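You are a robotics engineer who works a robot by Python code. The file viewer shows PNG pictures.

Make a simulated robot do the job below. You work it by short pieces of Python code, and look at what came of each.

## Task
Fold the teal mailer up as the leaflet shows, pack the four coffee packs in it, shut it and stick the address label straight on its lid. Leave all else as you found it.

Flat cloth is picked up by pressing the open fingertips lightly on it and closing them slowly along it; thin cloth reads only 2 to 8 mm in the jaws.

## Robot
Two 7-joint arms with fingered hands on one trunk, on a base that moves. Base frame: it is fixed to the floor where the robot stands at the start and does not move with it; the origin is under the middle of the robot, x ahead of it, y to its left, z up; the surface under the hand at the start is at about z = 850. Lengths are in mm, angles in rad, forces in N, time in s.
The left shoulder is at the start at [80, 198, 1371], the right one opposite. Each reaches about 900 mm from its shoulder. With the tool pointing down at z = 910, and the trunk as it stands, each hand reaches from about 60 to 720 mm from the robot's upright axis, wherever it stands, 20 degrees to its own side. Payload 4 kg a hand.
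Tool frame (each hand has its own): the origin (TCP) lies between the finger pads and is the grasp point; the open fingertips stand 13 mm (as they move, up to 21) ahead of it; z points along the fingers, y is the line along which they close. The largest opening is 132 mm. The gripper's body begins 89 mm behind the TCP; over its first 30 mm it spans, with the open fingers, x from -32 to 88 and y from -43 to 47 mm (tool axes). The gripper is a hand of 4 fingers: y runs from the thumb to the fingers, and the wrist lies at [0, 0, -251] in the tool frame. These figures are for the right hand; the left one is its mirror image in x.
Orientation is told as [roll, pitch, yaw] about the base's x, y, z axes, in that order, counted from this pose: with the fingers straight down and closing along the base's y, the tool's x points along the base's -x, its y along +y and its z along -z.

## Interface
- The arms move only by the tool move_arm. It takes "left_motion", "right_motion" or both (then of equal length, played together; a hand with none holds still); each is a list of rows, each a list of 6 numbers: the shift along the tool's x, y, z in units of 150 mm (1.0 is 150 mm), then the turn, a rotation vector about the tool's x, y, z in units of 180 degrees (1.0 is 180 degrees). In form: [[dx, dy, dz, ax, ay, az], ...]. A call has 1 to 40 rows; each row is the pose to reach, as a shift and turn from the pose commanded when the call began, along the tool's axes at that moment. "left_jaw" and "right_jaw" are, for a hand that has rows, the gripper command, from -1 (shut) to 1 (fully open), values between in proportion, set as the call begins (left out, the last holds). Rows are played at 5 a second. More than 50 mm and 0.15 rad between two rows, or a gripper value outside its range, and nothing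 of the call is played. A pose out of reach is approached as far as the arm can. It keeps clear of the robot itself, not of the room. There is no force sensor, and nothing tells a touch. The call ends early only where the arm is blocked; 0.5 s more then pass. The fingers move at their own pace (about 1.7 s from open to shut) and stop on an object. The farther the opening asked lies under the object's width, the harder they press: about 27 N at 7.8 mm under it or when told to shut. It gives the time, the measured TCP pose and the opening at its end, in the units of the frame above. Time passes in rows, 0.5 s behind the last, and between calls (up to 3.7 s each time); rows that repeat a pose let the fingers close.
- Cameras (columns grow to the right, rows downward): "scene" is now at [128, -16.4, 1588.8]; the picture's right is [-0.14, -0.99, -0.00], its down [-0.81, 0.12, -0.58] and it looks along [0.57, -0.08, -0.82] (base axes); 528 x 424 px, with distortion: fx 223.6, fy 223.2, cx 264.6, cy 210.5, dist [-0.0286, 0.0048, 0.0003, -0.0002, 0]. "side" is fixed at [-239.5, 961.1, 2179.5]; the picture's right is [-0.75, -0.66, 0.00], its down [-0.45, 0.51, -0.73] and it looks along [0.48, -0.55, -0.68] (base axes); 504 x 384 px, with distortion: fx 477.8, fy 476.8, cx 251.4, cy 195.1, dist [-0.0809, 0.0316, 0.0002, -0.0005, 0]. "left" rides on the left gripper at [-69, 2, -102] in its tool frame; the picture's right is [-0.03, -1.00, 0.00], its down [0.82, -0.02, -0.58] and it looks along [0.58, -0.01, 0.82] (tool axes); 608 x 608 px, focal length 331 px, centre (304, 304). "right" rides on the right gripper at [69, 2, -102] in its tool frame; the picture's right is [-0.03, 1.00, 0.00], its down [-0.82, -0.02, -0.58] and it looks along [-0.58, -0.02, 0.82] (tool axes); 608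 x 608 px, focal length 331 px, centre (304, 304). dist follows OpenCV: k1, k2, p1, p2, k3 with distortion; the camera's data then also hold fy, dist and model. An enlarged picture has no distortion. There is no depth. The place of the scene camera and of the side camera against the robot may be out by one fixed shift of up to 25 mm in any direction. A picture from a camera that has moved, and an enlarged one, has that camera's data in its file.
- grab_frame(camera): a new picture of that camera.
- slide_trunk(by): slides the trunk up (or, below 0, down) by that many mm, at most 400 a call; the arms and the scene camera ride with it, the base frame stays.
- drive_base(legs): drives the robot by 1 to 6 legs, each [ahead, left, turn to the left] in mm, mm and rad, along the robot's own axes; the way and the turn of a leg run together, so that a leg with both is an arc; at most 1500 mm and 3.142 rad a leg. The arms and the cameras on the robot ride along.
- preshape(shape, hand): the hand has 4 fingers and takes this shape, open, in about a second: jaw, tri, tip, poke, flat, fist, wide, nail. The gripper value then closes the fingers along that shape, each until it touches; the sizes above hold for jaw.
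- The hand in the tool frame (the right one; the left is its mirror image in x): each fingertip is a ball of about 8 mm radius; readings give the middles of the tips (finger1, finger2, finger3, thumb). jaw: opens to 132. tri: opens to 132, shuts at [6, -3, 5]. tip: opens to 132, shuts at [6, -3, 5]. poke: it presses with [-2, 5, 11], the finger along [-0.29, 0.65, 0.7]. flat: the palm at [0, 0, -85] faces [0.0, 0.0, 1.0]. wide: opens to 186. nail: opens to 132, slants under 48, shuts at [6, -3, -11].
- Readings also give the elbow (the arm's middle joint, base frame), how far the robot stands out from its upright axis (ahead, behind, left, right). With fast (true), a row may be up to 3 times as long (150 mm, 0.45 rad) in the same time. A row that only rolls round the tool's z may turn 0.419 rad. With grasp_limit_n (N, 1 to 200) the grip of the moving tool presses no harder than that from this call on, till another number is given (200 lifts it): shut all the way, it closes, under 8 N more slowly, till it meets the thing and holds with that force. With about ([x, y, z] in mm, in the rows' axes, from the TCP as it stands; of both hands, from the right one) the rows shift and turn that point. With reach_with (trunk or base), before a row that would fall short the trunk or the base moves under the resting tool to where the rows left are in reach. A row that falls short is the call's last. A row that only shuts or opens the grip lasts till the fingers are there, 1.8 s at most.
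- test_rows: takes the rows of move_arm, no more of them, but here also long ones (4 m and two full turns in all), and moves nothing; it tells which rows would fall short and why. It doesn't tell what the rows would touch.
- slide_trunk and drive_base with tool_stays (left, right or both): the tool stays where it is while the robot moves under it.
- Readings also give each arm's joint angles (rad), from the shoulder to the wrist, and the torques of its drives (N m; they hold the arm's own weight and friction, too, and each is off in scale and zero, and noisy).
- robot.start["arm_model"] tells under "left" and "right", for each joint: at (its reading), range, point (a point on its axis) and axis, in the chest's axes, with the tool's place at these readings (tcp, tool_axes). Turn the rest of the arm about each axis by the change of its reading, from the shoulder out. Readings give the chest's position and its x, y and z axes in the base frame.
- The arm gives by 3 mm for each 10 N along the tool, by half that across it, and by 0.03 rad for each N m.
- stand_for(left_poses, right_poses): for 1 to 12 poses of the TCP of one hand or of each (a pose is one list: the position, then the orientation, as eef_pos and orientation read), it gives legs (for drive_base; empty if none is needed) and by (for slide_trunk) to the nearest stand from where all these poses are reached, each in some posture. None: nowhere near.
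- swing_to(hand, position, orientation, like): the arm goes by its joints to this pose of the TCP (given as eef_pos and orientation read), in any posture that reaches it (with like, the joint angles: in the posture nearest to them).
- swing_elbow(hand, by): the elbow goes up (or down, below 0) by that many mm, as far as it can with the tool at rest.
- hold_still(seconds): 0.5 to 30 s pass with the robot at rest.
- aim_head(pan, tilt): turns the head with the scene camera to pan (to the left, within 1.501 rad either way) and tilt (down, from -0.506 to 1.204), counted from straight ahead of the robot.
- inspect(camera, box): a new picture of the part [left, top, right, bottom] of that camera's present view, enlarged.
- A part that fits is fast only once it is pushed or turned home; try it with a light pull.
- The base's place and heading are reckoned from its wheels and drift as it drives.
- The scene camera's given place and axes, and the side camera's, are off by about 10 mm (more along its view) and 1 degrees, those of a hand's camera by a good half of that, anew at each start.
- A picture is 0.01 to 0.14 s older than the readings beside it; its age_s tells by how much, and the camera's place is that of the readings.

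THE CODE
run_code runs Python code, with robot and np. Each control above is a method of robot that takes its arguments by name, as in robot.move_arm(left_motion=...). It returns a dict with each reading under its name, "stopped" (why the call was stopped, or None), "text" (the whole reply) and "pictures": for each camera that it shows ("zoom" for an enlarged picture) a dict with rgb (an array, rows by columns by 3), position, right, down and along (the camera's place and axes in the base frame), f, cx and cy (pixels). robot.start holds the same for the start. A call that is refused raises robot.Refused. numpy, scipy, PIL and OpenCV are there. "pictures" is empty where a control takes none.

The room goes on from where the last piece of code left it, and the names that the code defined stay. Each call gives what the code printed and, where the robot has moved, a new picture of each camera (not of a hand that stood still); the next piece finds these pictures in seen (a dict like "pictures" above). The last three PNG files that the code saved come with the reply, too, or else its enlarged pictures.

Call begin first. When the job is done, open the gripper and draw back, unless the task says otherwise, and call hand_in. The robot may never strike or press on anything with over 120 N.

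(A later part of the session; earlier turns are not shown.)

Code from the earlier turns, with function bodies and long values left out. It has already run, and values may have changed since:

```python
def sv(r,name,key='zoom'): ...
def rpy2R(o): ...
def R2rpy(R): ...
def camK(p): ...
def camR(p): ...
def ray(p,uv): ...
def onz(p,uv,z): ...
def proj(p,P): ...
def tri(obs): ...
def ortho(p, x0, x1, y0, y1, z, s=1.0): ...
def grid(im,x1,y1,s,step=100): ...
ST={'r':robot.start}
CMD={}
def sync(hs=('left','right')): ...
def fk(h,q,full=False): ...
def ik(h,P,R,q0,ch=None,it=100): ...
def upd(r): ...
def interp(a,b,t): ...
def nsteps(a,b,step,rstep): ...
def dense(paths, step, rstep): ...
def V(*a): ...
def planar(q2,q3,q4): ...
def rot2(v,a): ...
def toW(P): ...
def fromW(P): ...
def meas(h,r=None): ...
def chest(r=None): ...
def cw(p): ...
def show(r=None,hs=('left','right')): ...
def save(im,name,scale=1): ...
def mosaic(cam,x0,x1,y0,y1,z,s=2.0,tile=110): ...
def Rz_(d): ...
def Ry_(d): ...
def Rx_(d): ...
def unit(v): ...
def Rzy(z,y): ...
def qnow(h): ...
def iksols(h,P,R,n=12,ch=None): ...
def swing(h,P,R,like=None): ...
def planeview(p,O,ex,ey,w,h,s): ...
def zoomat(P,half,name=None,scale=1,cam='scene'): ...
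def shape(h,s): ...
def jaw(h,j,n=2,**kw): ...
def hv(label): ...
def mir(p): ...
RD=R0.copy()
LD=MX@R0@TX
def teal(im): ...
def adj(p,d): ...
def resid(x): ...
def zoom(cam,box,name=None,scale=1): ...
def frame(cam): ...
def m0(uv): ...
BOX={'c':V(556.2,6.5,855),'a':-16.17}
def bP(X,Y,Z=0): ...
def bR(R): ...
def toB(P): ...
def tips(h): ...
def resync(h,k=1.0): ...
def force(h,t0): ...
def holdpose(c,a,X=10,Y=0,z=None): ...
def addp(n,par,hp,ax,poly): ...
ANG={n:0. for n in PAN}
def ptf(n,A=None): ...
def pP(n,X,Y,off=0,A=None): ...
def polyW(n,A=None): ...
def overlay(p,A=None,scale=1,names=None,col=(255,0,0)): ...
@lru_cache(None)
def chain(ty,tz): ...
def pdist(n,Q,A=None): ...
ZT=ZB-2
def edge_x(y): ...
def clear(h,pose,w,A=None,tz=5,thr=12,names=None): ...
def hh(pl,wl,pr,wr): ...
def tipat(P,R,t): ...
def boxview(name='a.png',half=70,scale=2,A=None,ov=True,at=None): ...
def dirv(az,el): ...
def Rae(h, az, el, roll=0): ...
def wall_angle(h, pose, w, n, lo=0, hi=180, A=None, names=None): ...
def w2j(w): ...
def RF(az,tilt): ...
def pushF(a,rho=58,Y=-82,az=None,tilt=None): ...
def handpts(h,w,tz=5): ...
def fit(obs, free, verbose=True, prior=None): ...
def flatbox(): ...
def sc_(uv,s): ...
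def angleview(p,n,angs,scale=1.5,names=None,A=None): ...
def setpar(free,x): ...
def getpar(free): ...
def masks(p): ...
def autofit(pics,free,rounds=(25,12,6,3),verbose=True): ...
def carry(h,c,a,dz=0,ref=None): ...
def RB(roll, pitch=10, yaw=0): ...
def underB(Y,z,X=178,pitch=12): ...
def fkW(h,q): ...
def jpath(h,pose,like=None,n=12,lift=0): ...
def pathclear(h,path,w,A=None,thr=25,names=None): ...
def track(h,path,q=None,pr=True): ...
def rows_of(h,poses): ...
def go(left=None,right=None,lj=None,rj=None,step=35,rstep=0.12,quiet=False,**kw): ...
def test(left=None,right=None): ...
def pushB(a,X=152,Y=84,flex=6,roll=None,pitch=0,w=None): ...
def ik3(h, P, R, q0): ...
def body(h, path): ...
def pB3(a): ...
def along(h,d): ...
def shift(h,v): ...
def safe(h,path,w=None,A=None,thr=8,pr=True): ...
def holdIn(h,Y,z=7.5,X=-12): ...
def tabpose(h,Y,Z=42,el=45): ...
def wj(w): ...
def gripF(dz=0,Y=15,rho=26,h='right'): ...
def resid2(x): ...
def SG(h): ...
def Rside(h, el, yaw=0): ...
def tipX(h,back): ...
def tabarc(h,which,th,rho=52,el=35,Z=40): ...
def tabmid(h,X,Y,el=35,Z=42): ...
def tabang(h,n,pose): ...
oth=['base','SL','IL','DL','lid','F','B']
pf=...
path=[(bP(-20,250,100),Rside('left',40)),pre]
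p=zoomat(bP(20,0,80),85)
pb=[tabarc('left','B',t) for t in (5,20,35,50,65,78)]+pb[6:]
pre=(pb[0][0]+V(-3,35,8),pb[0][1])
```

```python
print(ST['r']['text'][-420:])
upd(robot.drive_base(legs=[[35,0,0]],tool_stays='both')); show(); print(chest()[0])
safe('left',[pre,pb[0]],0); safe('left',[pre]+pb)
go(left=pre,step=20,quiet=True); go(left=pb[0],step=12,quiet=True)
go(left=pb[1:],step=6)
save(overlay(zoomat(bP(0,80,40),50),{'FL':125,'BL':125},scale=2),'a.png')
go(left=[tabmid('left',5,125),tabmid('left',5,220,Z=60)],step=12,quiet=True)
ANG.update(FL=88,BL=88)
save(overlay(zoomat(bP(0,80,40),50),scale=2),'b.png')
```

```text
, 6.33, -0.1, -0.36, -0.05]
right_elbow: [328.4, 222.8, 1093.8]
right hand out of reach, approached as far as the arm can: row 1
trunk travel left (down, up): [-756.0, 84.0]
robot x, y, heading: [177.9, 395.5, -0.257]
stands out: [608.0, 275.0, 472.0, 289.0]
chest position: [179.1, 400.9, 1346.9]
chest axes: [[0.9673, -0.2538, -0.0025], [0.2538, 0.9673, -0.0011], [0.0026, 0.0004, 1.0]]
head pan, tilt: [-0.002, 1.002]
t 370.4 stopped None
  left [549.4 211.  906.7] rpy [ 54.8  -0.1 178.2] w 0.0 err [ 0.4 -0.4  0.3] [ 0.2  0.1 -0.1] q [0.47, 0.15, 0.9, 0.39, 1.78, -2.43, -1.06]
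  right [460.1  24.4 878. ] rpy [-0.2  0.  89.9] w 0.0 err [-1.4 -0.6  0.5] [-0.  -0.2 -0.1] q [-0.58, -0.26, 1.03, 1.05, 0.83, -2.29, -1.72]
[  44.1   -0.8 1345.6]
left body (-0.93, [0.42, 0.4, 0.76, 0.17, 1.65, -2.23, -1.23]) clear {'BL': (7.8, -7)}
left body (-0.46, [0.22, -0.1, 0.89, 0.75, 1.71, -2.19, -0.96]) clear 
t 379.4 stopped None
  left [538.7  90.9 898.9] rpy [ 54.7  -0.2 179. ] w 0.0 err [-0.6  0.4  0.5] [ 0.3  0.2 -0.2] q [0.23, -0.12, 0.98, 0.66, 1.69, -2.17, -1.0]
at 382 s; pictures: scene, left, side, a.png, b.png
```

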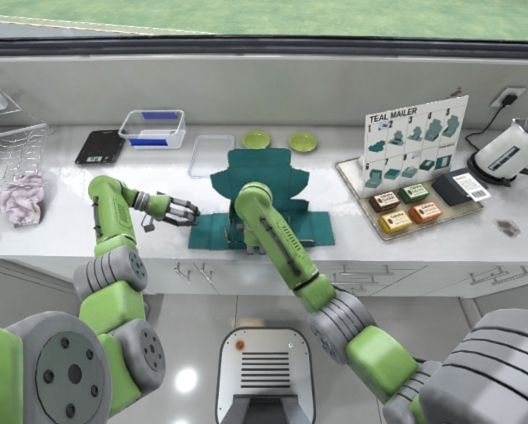

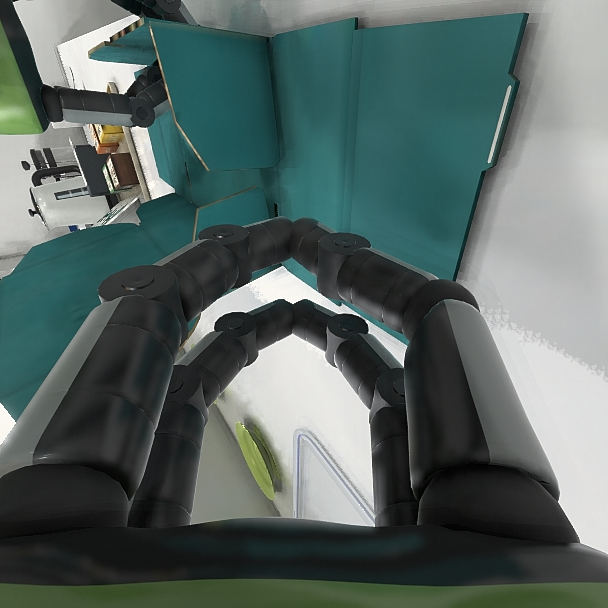

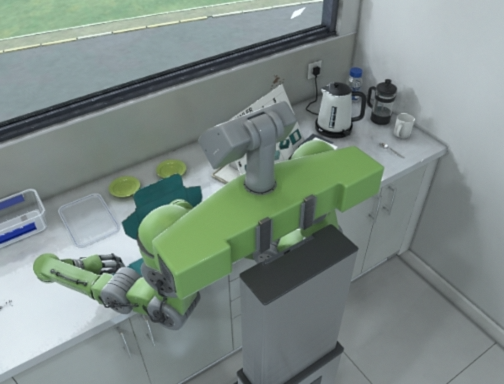

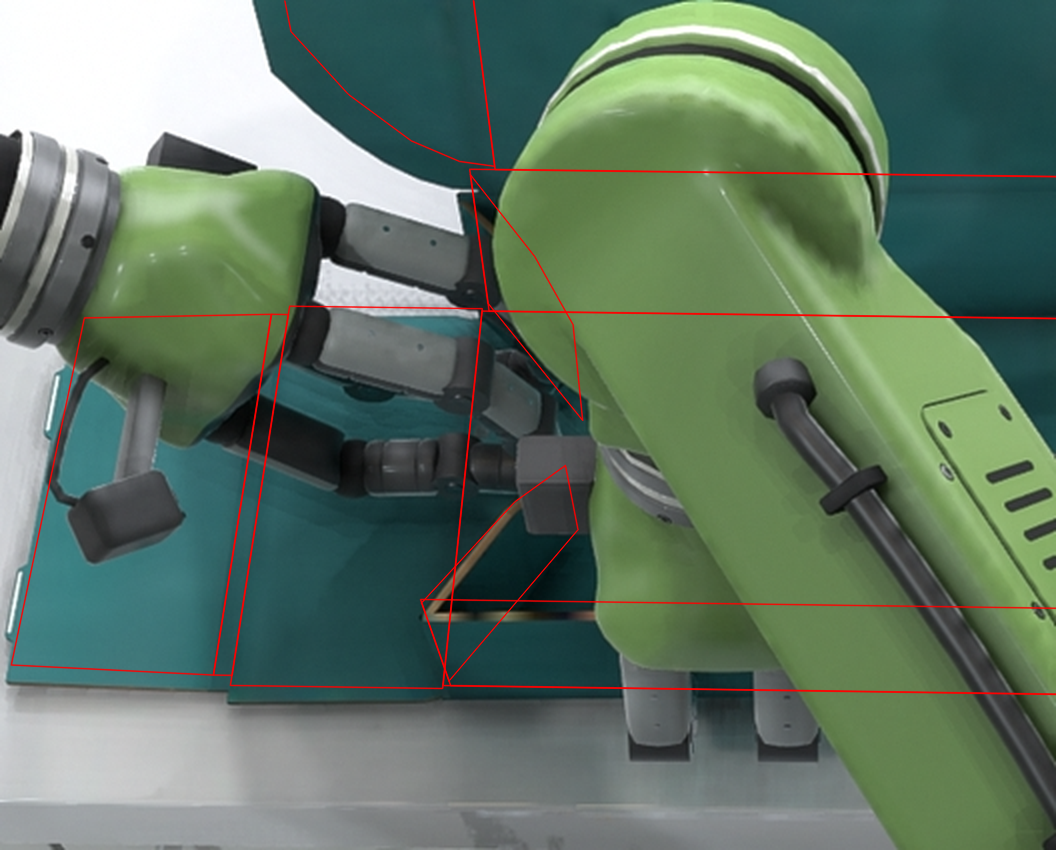

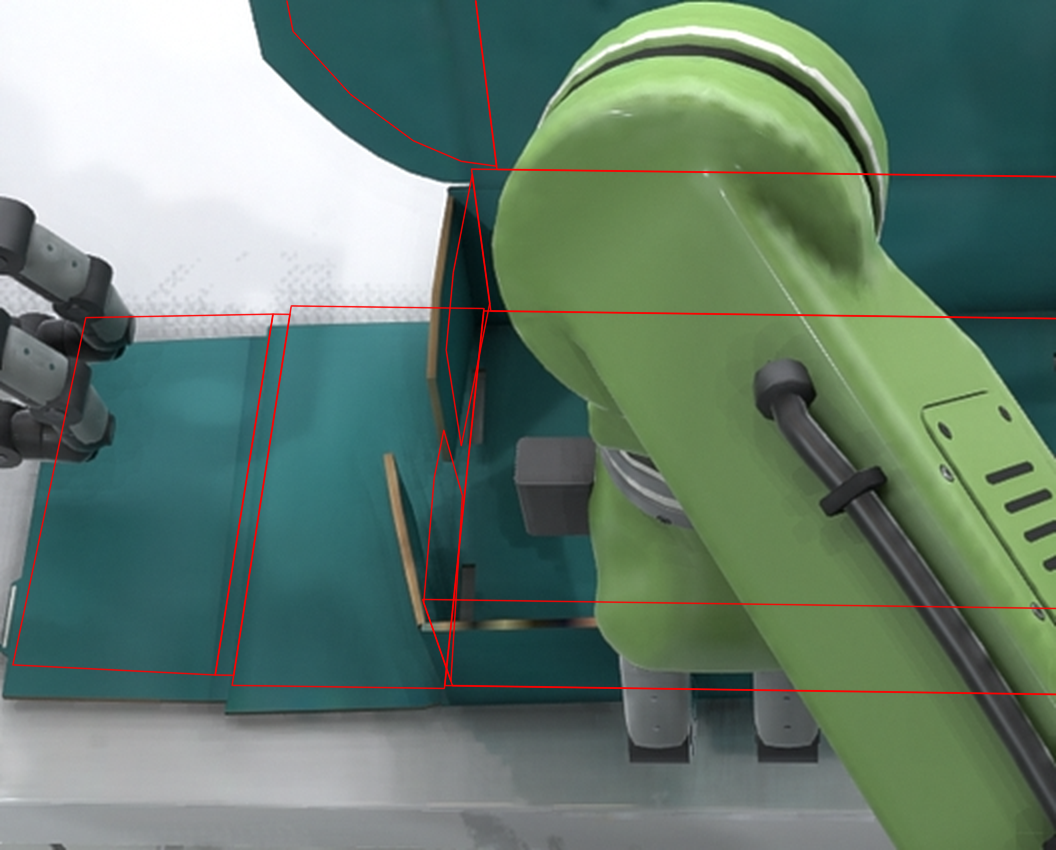

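```python
pz=zoomat(bP(0,80,40),50)
p=zoomat(bP(20,0,80),85); pl_=frame('left'); autofit([p,pl_,pz],['x','y','a','z','tx','ty','B','lid'])
def tabfit(pz,pts):
    for n,uv,XY in pts: fit([(pz,sc_(uv,2),n,*XY,0)],[n])
tabfit(pz,[('FL',(389,455),(-122,171)),('BL',(431,375),(134,148)),('F',(422,626),(-139.5,105))])
save(overlay(p,scale=2),'a.png')
```

```text
{'x': 532.1, 'y': 13.3, 'a': 1.7, 'z': 853.9, 'tx': -0.2, 'ty': 0.4, 'B': 78.4, 'lid': 1.8} n 582 med 0.74
{'FL': 76.4} res [-0.3 -1.3]
{'BL': 87.5} res [  0.4 -28.4]
{'F': 86.0} res [-1.6 -0.1]
at 382 s; pictures: a.png
```

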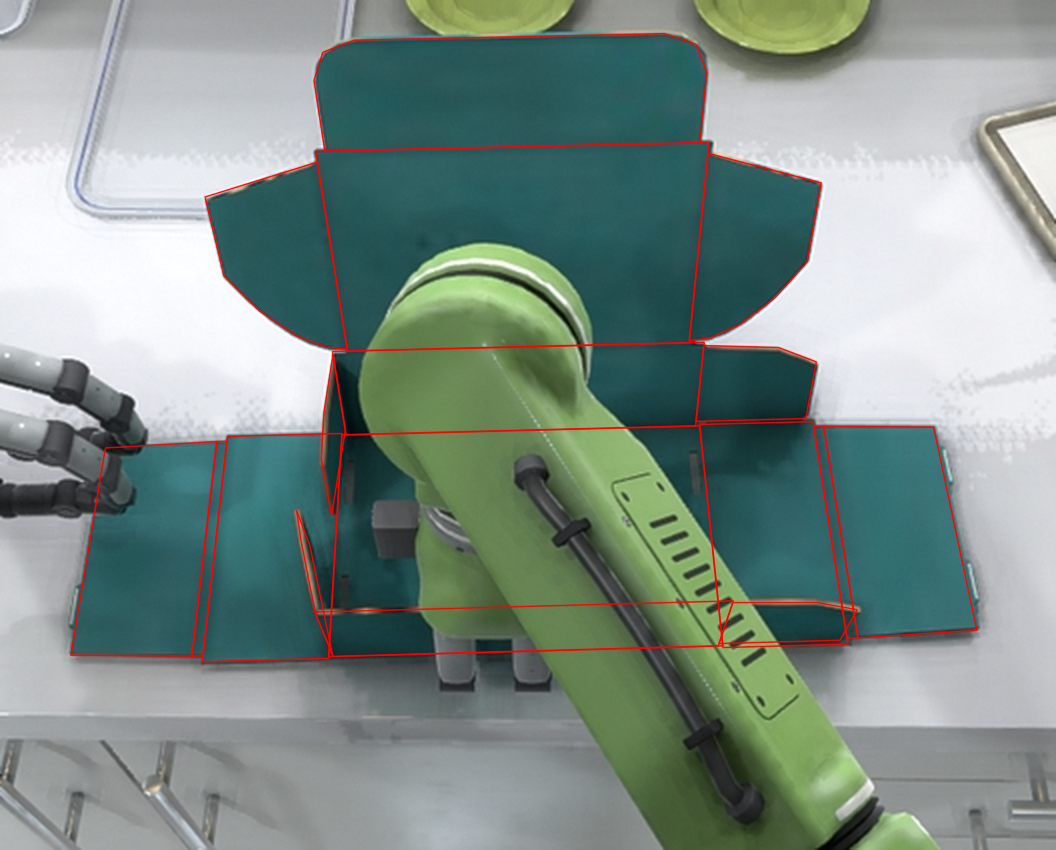

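```python
flatbox()
pf=[tabmid('left',-13,150),tabmid('left',-13,100),tabmid('left',-13,83)]
for q in pf: print(tabang('left','BL',q),tabang('left','FL',q),clear('left',q,0,names=oth,thr=10),hh(q,0,CMD['right'],0))
go(left=pf[0],step=20,quiet=True); go(left=pf[1:]+[pf[-1]]*4,step=6,quiet=True)
go(left=[tabmid('left',-13,130),tabmid('left',-13,220,Z=70)],step=12,quiet=True)
save(angleview(zoomat(bP(0,80,40),50),'FL',(70,80,90,100),scale=2),'b.png')
```

```text
None (55.0, -1) {} 95.8
(98.0, 4) (112.0, -7) {} 45.9
(105.0, 1) (130.0, 4) {} 28.9
at 391 s; pictures: scene, left, side, b.png
```

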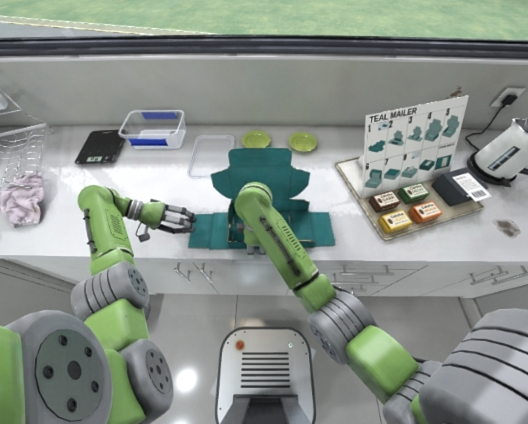

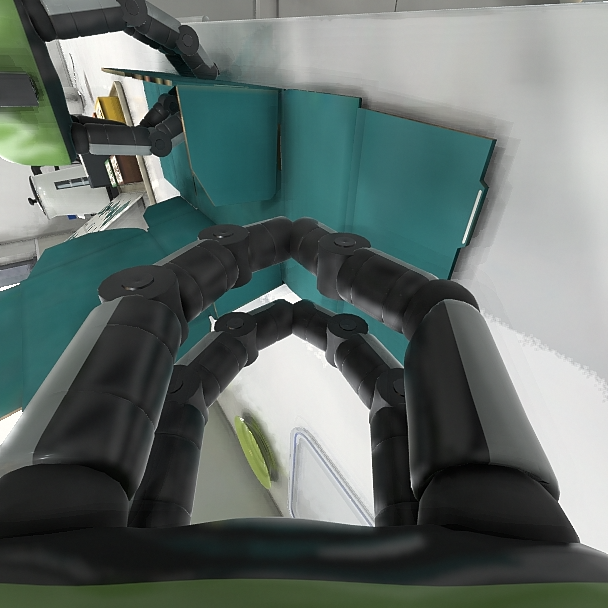

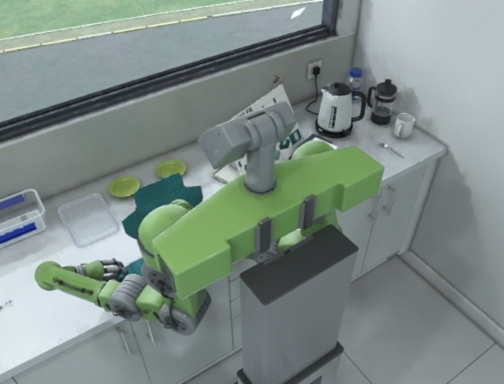

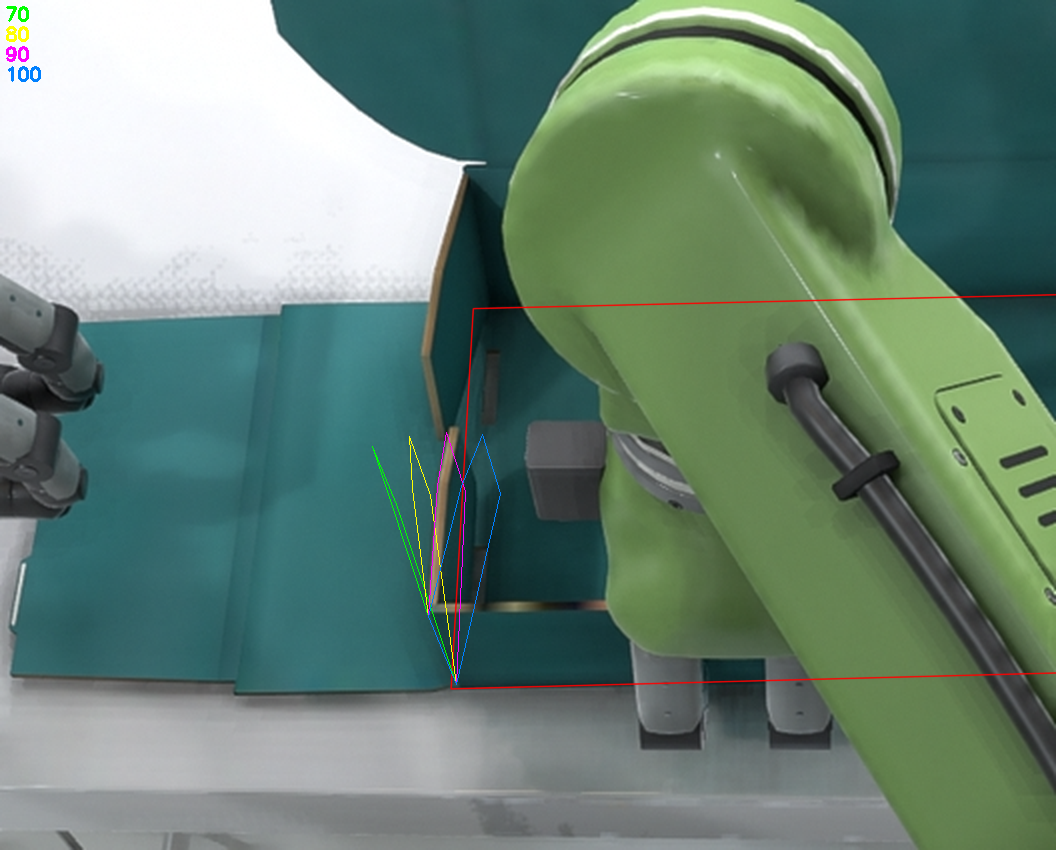

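```python
ANG.update(FL=88,BL=80)
jaw('right',w2j(36),n=3)
path=[shift('right',(0,0,75)),(bP(-60,-120,105),bR(Rz_(50)@RD)),(bP(-20,-240,105),Rside('right',50))]
safe('right',path,36); go(right=path,step=25,quiet=True); jaw('right',-0.97,n=2); resync('right',0.8)
p=zoomat(bP(20,0,80),85); autofit([p,frame('left'),frame('right')],['x','y','a','B','lid'])
save(overlay(p,scale=2),'a.png')
gl=lambda dz=0: gripF(dz,Y=-15,h='left')
path=[(bP(-20,215,110),Rside('left',55)),(bP(-60,100,110),bR(Rz_(-50)@LD)),gl(75)]
safe('left',path+[gl()],36)
```

```text
right body (-0.23, [0.14, -0.35, 1.32, 0.93, 1.55, -2.74, -0.86]) clear {}
{'x': 531.6, 'y': 12.1, 'a': 1.2, 'B': 79.5, 'lid': 0.5} n 689 med 0.68
left body (-0.19, [0.12, -0.39, 1.32, 1.05, 1.6, -2.83, -0.71]) clear {}
at 400 s; pictures: scene, right, side, a.png
```

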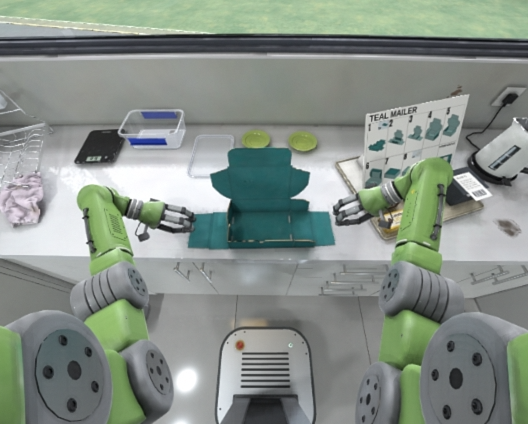

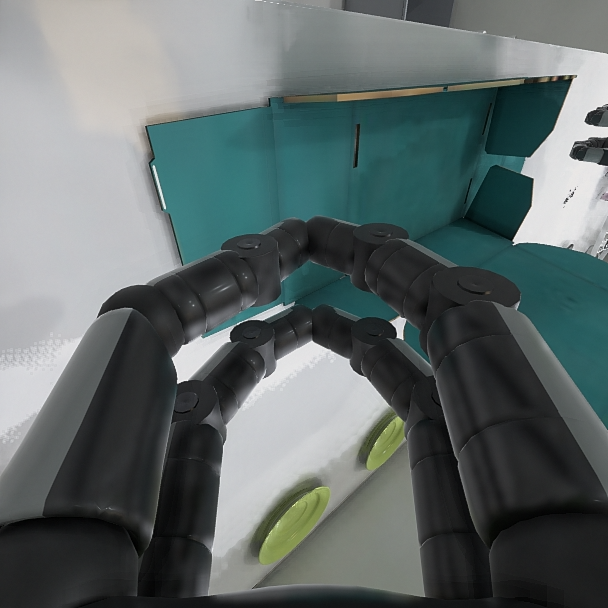

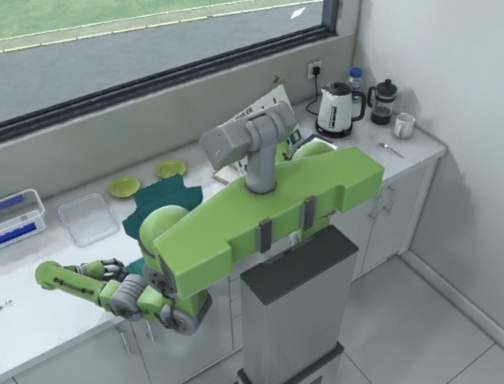

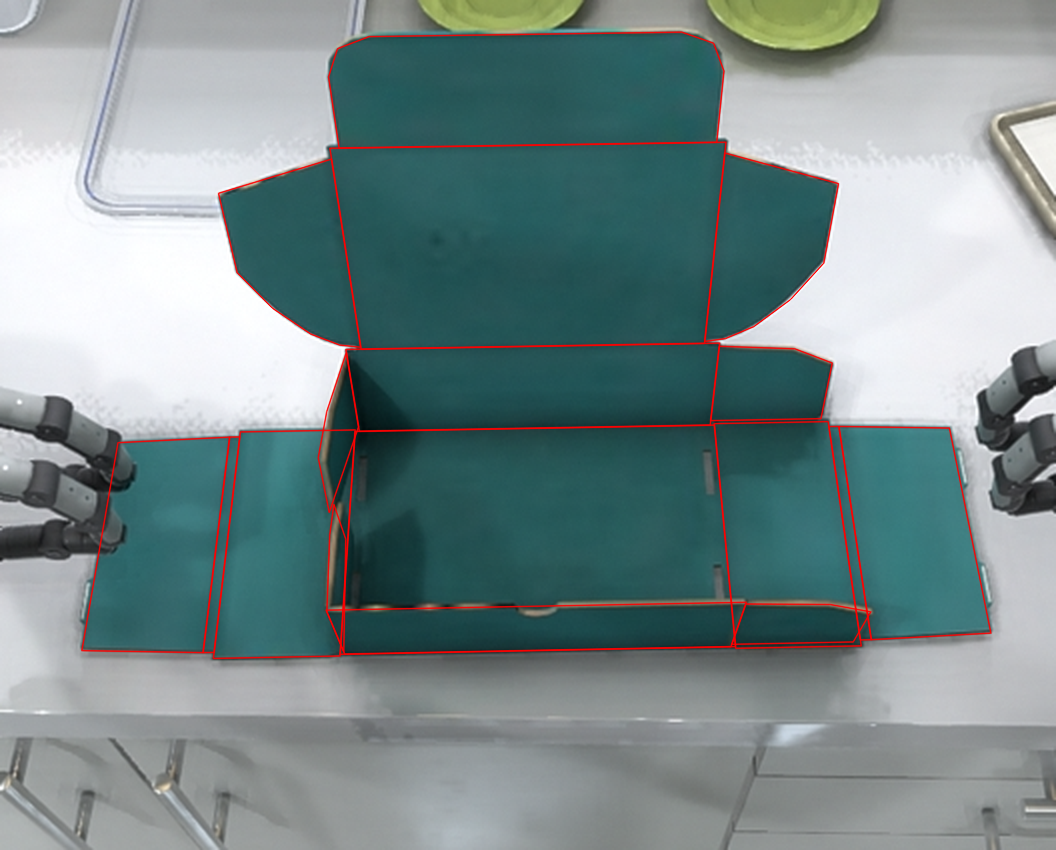

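```python
ANG['F']=87
go(left=path,lj=w2j(36),quiet=True); resync('left',0.8); go(left=gl(75),quiet=True)
go(left=gl(),step=12,quiet=True); jaw('left',-1,n=4)
p=zoomat(bP(20,0,80),85); autofit([p,frame('right')],['x','y','a','B','lid'])
othR=['base','SR','IR','DR','lid','F','B']
pf=[tabarc('right','F',t) for t in (-14,0,15,30,45,60,75)]+[tabmid('right',-20,124),tabmid('right',-11,120),tabmid('right',-11,100),tabmid('right',-11,83)]
for q in pf[-2:]: print(tabang('right','FR',q),clear('right',q,0,names=othR+['BR'],thr=10),hh(CMD['left'],0,q,0))
pre=(pf[0][0]+V(8,-55,30),pf[0][1])
safe('right',[pre,pf[0]],0); safe('right',[pre]+pf)
go(right=pre,step=20,quiet=True); resync('right',0.6); go(right=pf[0],step=12,quiet=True)
go(right=pf[1:]+[pf[-1]]*6,step=6)
save(overlay(zoomat(bP(0,-80,40),50),{'FR':128},scale=2),'a.png')
go(right=[tabmid('right',-11,125),tabmid('right',10,200,Z=50)],step=12,quiet=True)
ANG['FR']=88
p=zoomat(bP(20,0,80),85); autofit([p,frame('right')],['x','y','a','B','lid'])
save(angleview(zoomat(bP(0,-80,40),50),'FR',(70,80,90,100),scale=2),'b.png')
```

```text
{'x': 531.2, 'y': 12.2, 'a': 1.4, 'B': 80.0, 'lid': -0.7} n 411 med 0.9
(111.0, -4) {} 43.7
(129.0, -1) {} 26.8
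right body (0.12, [0.47, -0.65, 1.46, 0.6, 1.75, -2.38, -1.1]) clear {}
Traceback (most recent call last):
  File "code76", line 10, in <module>
    safe('right',[pre,pf[0]],0); safe('right',[pre]+pf)
    ~~~~^^^^^^^^^^^^^^^^^^^^^^^
  File "code57", line 8, in safe
    assert ok
           ^^
AssertionError
at 409 s; pictures: scene, left, side, 529_zoom.png
```

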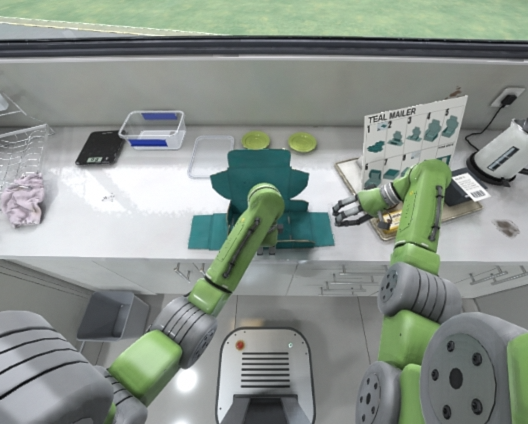

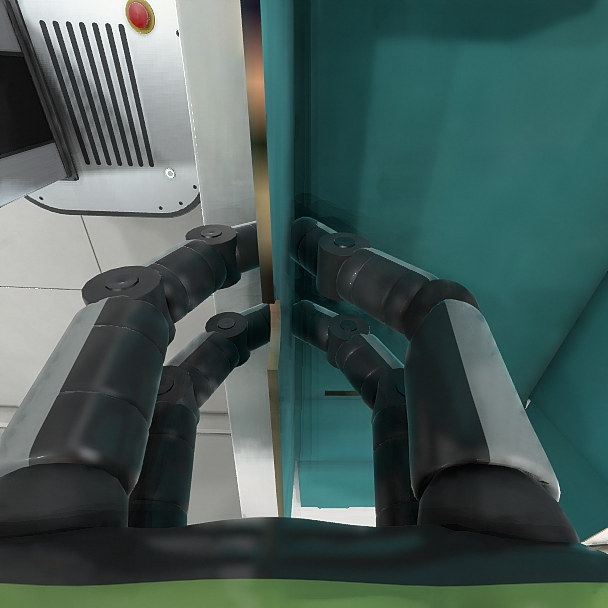

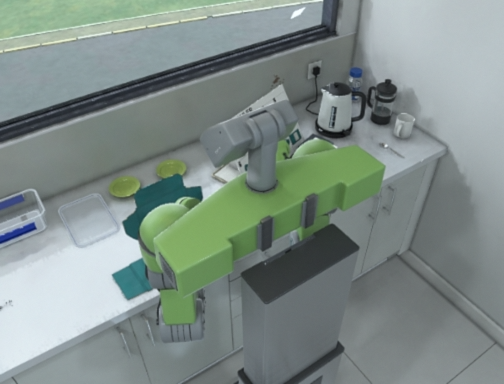

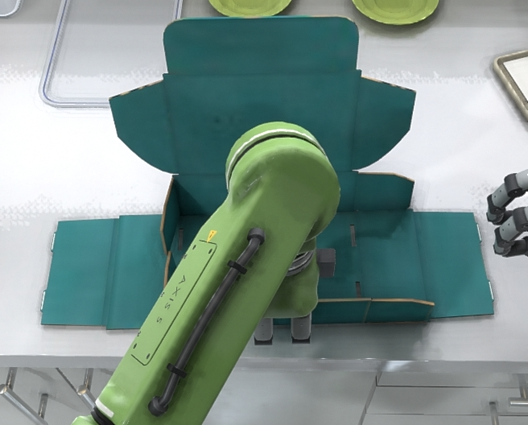

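```python
upd(robot.drive_base(legs=[[-40,0,0]],tool_stays='both')); show(); print(chest()[0])
p=zoomat(bP(20,0,80),85); autofit([p,frame('right')],['x','y','a','B','lid'])
pf=[tabarc('right','F',t) for t in (-12,0,15,30,45,60,75)]+[tabmid('right',-20,124),tabmid('right',-11,120),tabmid('right',-11,100),tabmid('right',-11,83)]
pre=(pf[0][0]+V(6,-45,15),pf[0][1])
safe('right',[pre,pf[0]],0); safe('right',[pre]+pf)
go(right=pre,step=20,quiet=True); resync('right',0.6); go(right=pf[0],step=12,quiet=True)
go(right=pf[1:]+[pf[-1]]*6,step=6)
save(overlay(zoomat(bP(0,-80,40),50),{'FR':128},scale=2),'a.png')
go(right=[tabmid('right',-11,125),tabmid('right',10,200,Z=50)],step=12,quiet=True)
ANG['FR']=88
p=zoomat(bP(20,0,80),85); autofit([p,frame('right')],['x','y','a','B','lid'])
save(angleview(zoomat(bP(0,-80,40),50),'FR',(70,80,90,100),scale=2),'b.png')
```

```text
t 410.7 stopped None
  left [459.   -6.6 875.3] rpy [ 0.1  0.2 91. ] w 0.4 err [-0.5 -2.1 -3.2] [-0.2  0.1 -0.2] q [-0.48, -0.13, 0.91, 1.03, 0.83, -2.28, -1.81]
  right [ 515.1 -231.7  958.4] rpy [40.3 -0.3  1.5] w 0.1 err [-1.7 -2.6  0.5] [0.3 0.  0. ] q [0.42, 0.0, 1.28, 0.35, 1.6, -2.44, -0.94]
[   1.    -4.9 1348.9]
{'x': 531.3, 'y': 11.8, 'a': 1.8, 'B': 81.3, 'lid': -0.9} n 436 med 0.81
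right body (-0.12, [0.42, -0.42, 1.31, 0.54, 1.75, -2.34, -1.08]) clear {}
right body (-0.12, [0.42, -0.42, 1.31, 0.54, 1.75, -2.34, -1.08]) clear 
t 421.2 stopped None
  right [521.7 -75.3 900.9] rpy [55.1 -0.1  2.1] w 0.1 err [-1.3  0.3  2.5] [ 0.1 -0.1  0.3] q [0.18, -0.04, 1.06, 0.4, 1.62, -2.04, -1.13]
{'x': 531.0, 'y': 12.4, 'a': 2.1, 'B': 82.3, 'lid': -1.1} n 355 med 1.01
at 424 s; pictures: scene, right, side, a.png, b.png
```

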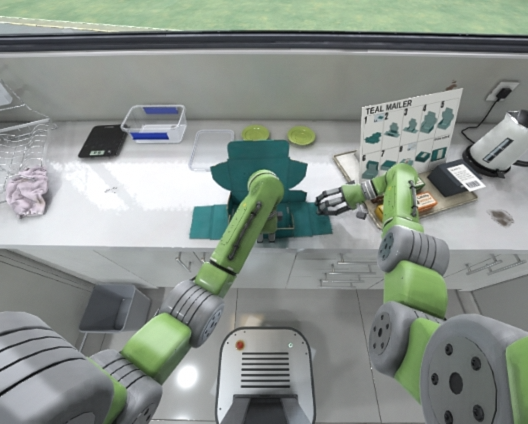

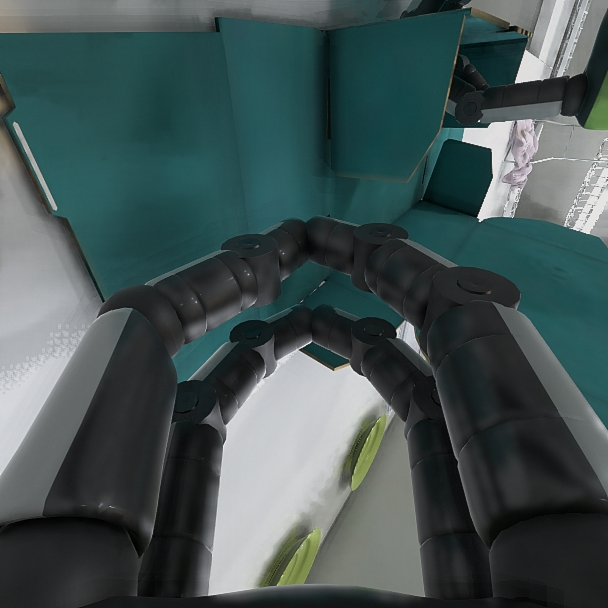

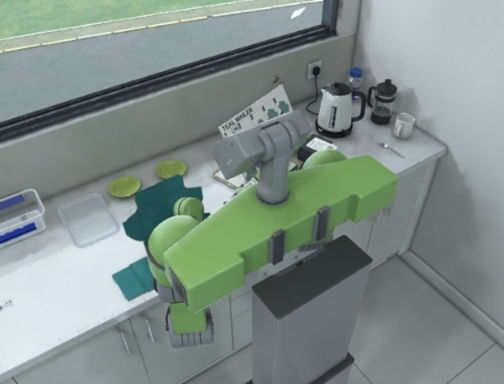

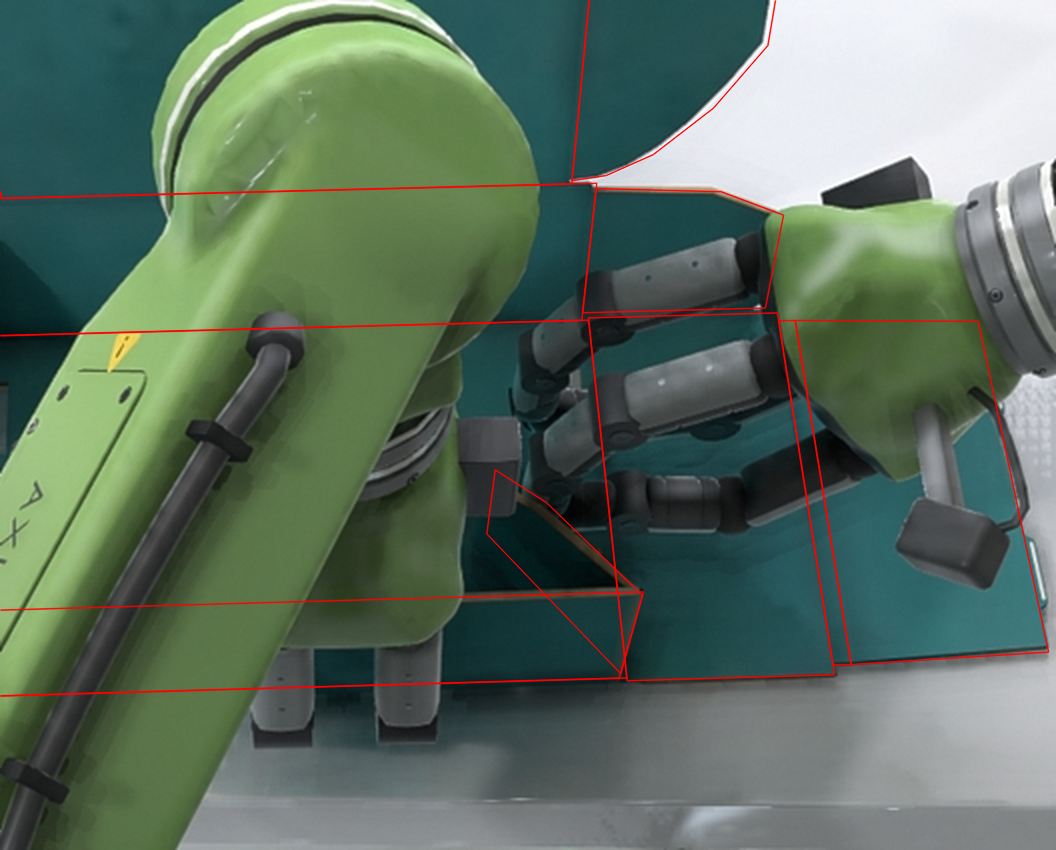

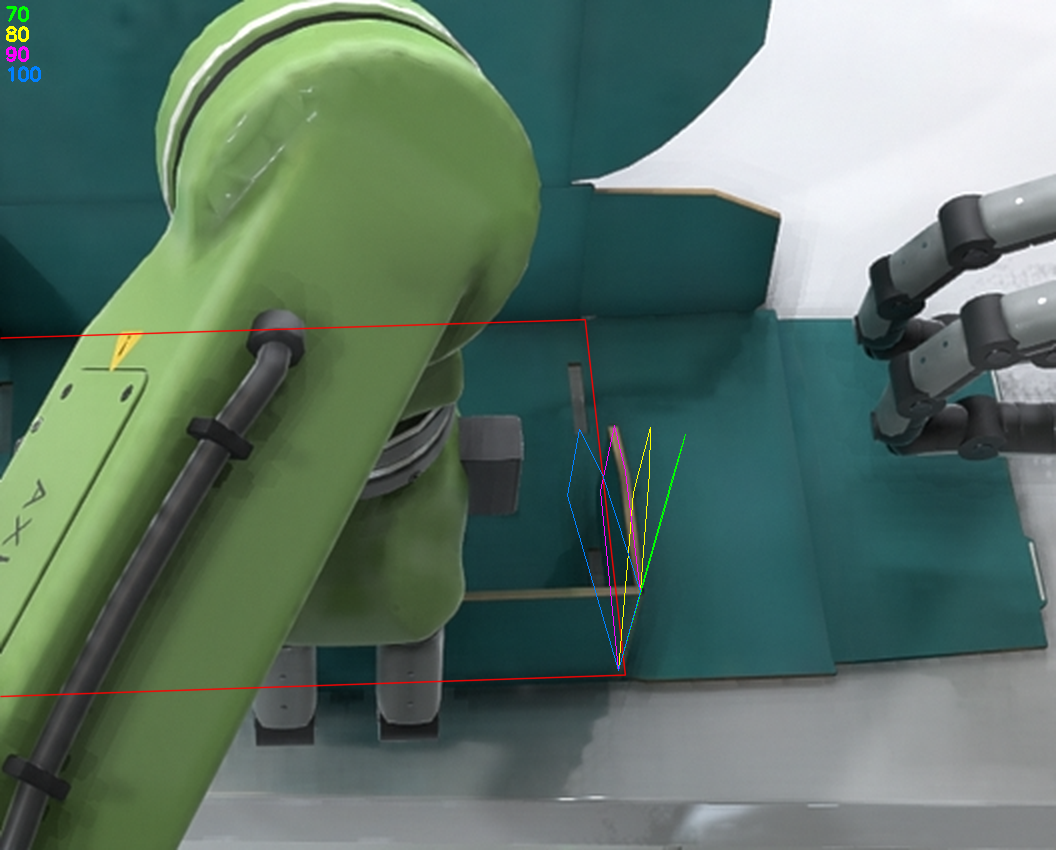

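```python
go(right=tabmid('right',10,215,Z=55),quiet=True)
upd(robot.drive_base(legs=[[55,0,0]],tool_stays='both')); show(); print(chest()[0])
p=zoomat(bP(20,0,80),85); autofit([p,frame('right')],['x','y','a','B','lid'])
pb=[tabarc('right','B',t) for t in (-12,2,20,35,50,65,78)]+[tabmid('right',26,126),tabmid('right',15,122),tabmid('right',15,100),tabmid('right',15,80)]
for q in pb[-2:]: print(tabang('right','BR',q),tabang('right','FR',q),clear('right',q,0,names=othR,thr=10),hh(CMD['left'],0,q,0))
pre=(pb[0][0]+V(-3,-35,6),pb[0][1]); pre0=(bP(40,-220,52),pre[1])
safe('right',[pre0,pre,pb[0]],0); safe('right',[pre]+pb); print(pathclear('right',[pre0,pre]+pb,0,names=othR,thr=10))
go(right=[pre0,pre],step=20,quiet=True); resync('right',0.6); go(right=pb[0],step=12,quiet=True)
go(right=pb[1:]+[pb[-1]]*6,step=6)
save(overlay(zoomat(bP(0,-80,40),50),{'BR':128},scale=2),'a.png')
go(right=[tabmid('right',15,125),tabmid('right',10,215,Z=60)],step=12,quiet=True)
ANG['BR']=88
p=zoomat(bP(20,0,80),85); autofit([p,frame('right')],['x','y','a','B','lid'])
save(angleview(zoomat(bP(0,-80,40),50),'BR',(70,80,90,100),scale=2),'b.png')
```

```text
t 427.1 stopped None
  left [458.5  -2.9 874.8] rpy [ 0.1  0.2 91. ] w 0.4 err [-1.1  1.6 -3.7] [-0.2  0.1 -0.2] q [-0.55, -0.35, 1.03, 1.17, 0.87, -2.34, -1.71]
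  right [ 547.9 -205.3  912.7] rpy [55.1 -0.1  2.1] w 0.1 err [-1.   0.9  1.3] [ 0.1 -0.1 -0. ] q [0.47, 0.02, 1.11, 0.29, 1.76, -2.4, -1.09]
[  58.4   -5.  1344.4]
{'x': 530.4, 'y': 12.9, 'a': 2.0, 'B': 83.0, 'lid': -2.0} n 350 med 0.95
(112.0, -7) (102.0, 4) {} 50.1
(132.0, 4) (111.0, 4) {} 32.7
right body (-0.76, [0.44, 0.23, 0.99, 0.12, 1.66, -2.27, -1.23]) clear {}
right body (-0.44, [0.18, -0.13, 0.91, 0.77, 1.7, -2.16, -0.96]) clear 
{'DR': (5.1, -39)}
t 437.7 stopped None
  right [549.4 -70.  899.3] rpy [55.1 -0.1  2.1] w 0.1 err [1.  0.6 0.9] [ 0.1 -0.1  0. ] q [0.18, -0.18, 1.09, 0.62, 1.68, -2.12, -1.01]
{'x': 531.3, 'y': 12.7, 'a': 1.6, 'B': 81.8, 'lid': -1.7} n 370 med 1.0
at 441 s; pictures: scene, right, side, a.png, b.png
```

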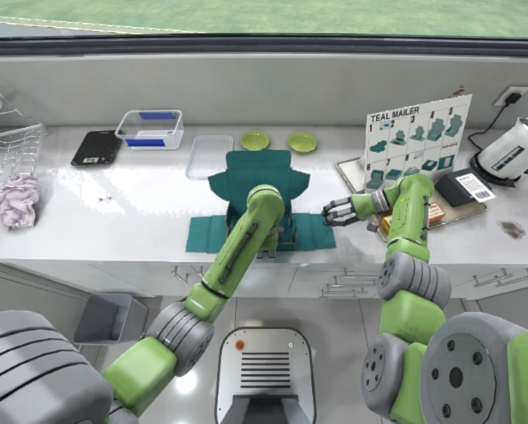

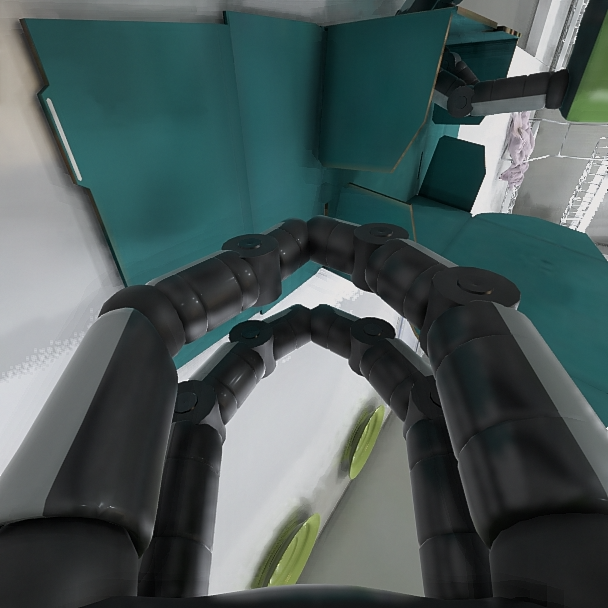

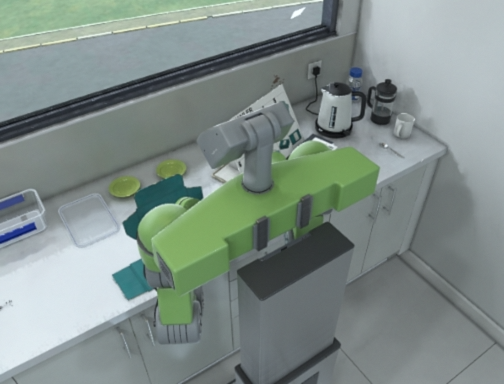

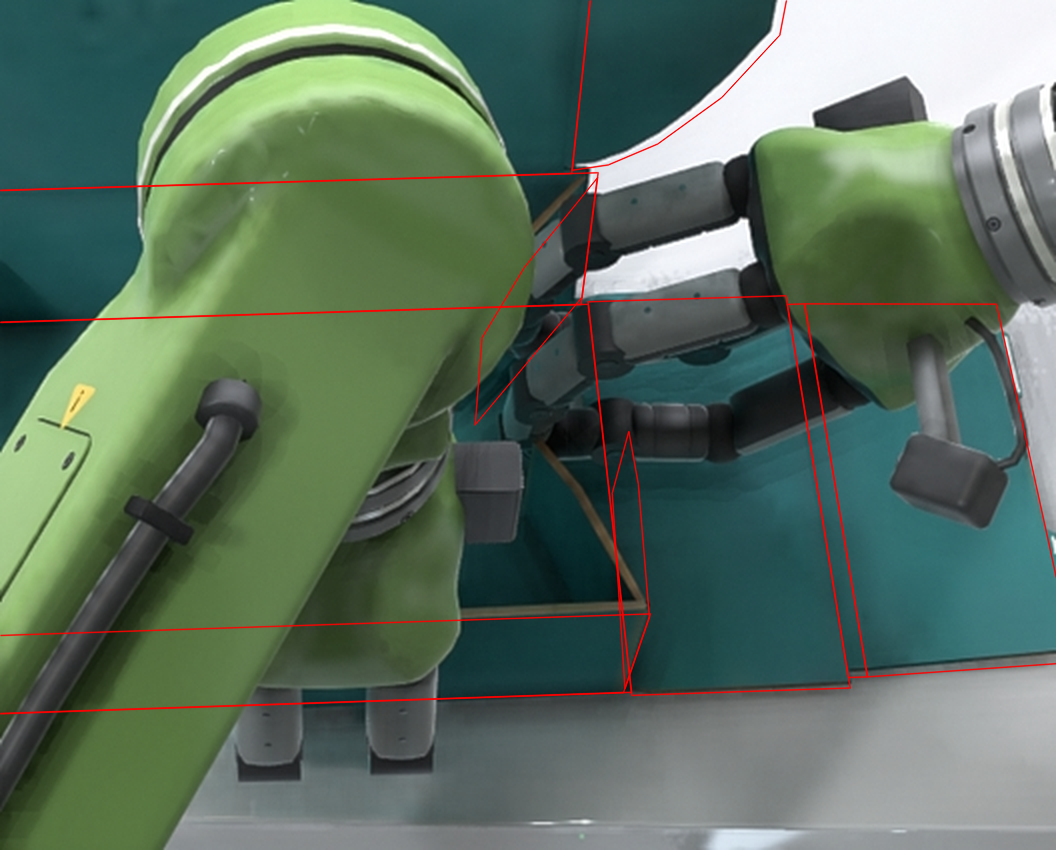

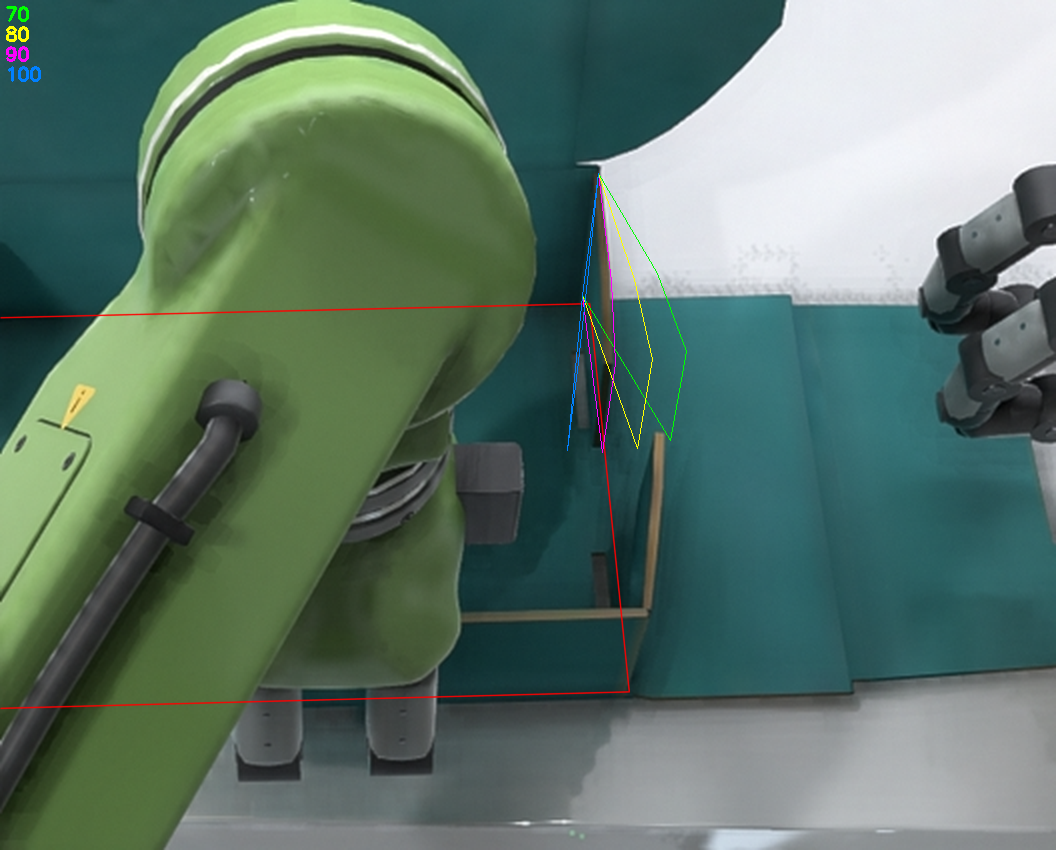

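```python
ANG.update(BR=84,FR=79)
go(right=tabmid('right',0,300,Z=70),rj=w2j(36),step=20,quiet=True)
L0=CMD['left']; BOX0=(BOX['c'].copy(),BOX['a'])
Lup=(L0[0]+V(0,0,26),bR(Rx_(-4))@bR(np.eye(3)).T@L0[1])
safe('left',[Lup]); go(left=Lup,step=5,rstep=0.02)
BOX['c'][2]+=15; setpar(['tx','ty'],[-4,6])
p=zoomat(bP(20,0,60),90); pr_=frame('right'); autofit([p,pr_],['x','y','z','a','tx','ty','B','SR'])
print([pP('IR',X,-248)-V(0,0,ZT) for X in (-50,-14,22)])
save(overlay(p,scale=2),'a.png'); save(overlay(pr_,scale=1.5),'b.png')
```

```text
left body (-0.62, [-0.51, -0.38, 1.1, 1.22, 1.02, -2.46, -1.63]) clear 
t 443.5 stopped None
  left [459.   -5.4 902.1] rpy [ 0.1  4.2 91. ] w 0.4 err [-0.5 -0.9 -2.4] [-0.2  0.1 -0.3] q [-0.51, -0.42, 1.15, 1.19, 0.99, -2.42, -1.67]
{'x': 529.8, 'y': 11.5, 'z': 868.7, 'a': 1.4, 'tx': -3.1, 'ty': 6.6, 'B': 81.0, 'SR': 0.7} n 374 med 1.01
[array([ 486.4, -236.9,   37.1]), array([ 522.1, -236.2,   32.9]), array([ 557.9, -235.6,   28.8])]
at 444 s; pictures: scene, right, left, side, a.png, b.png
```

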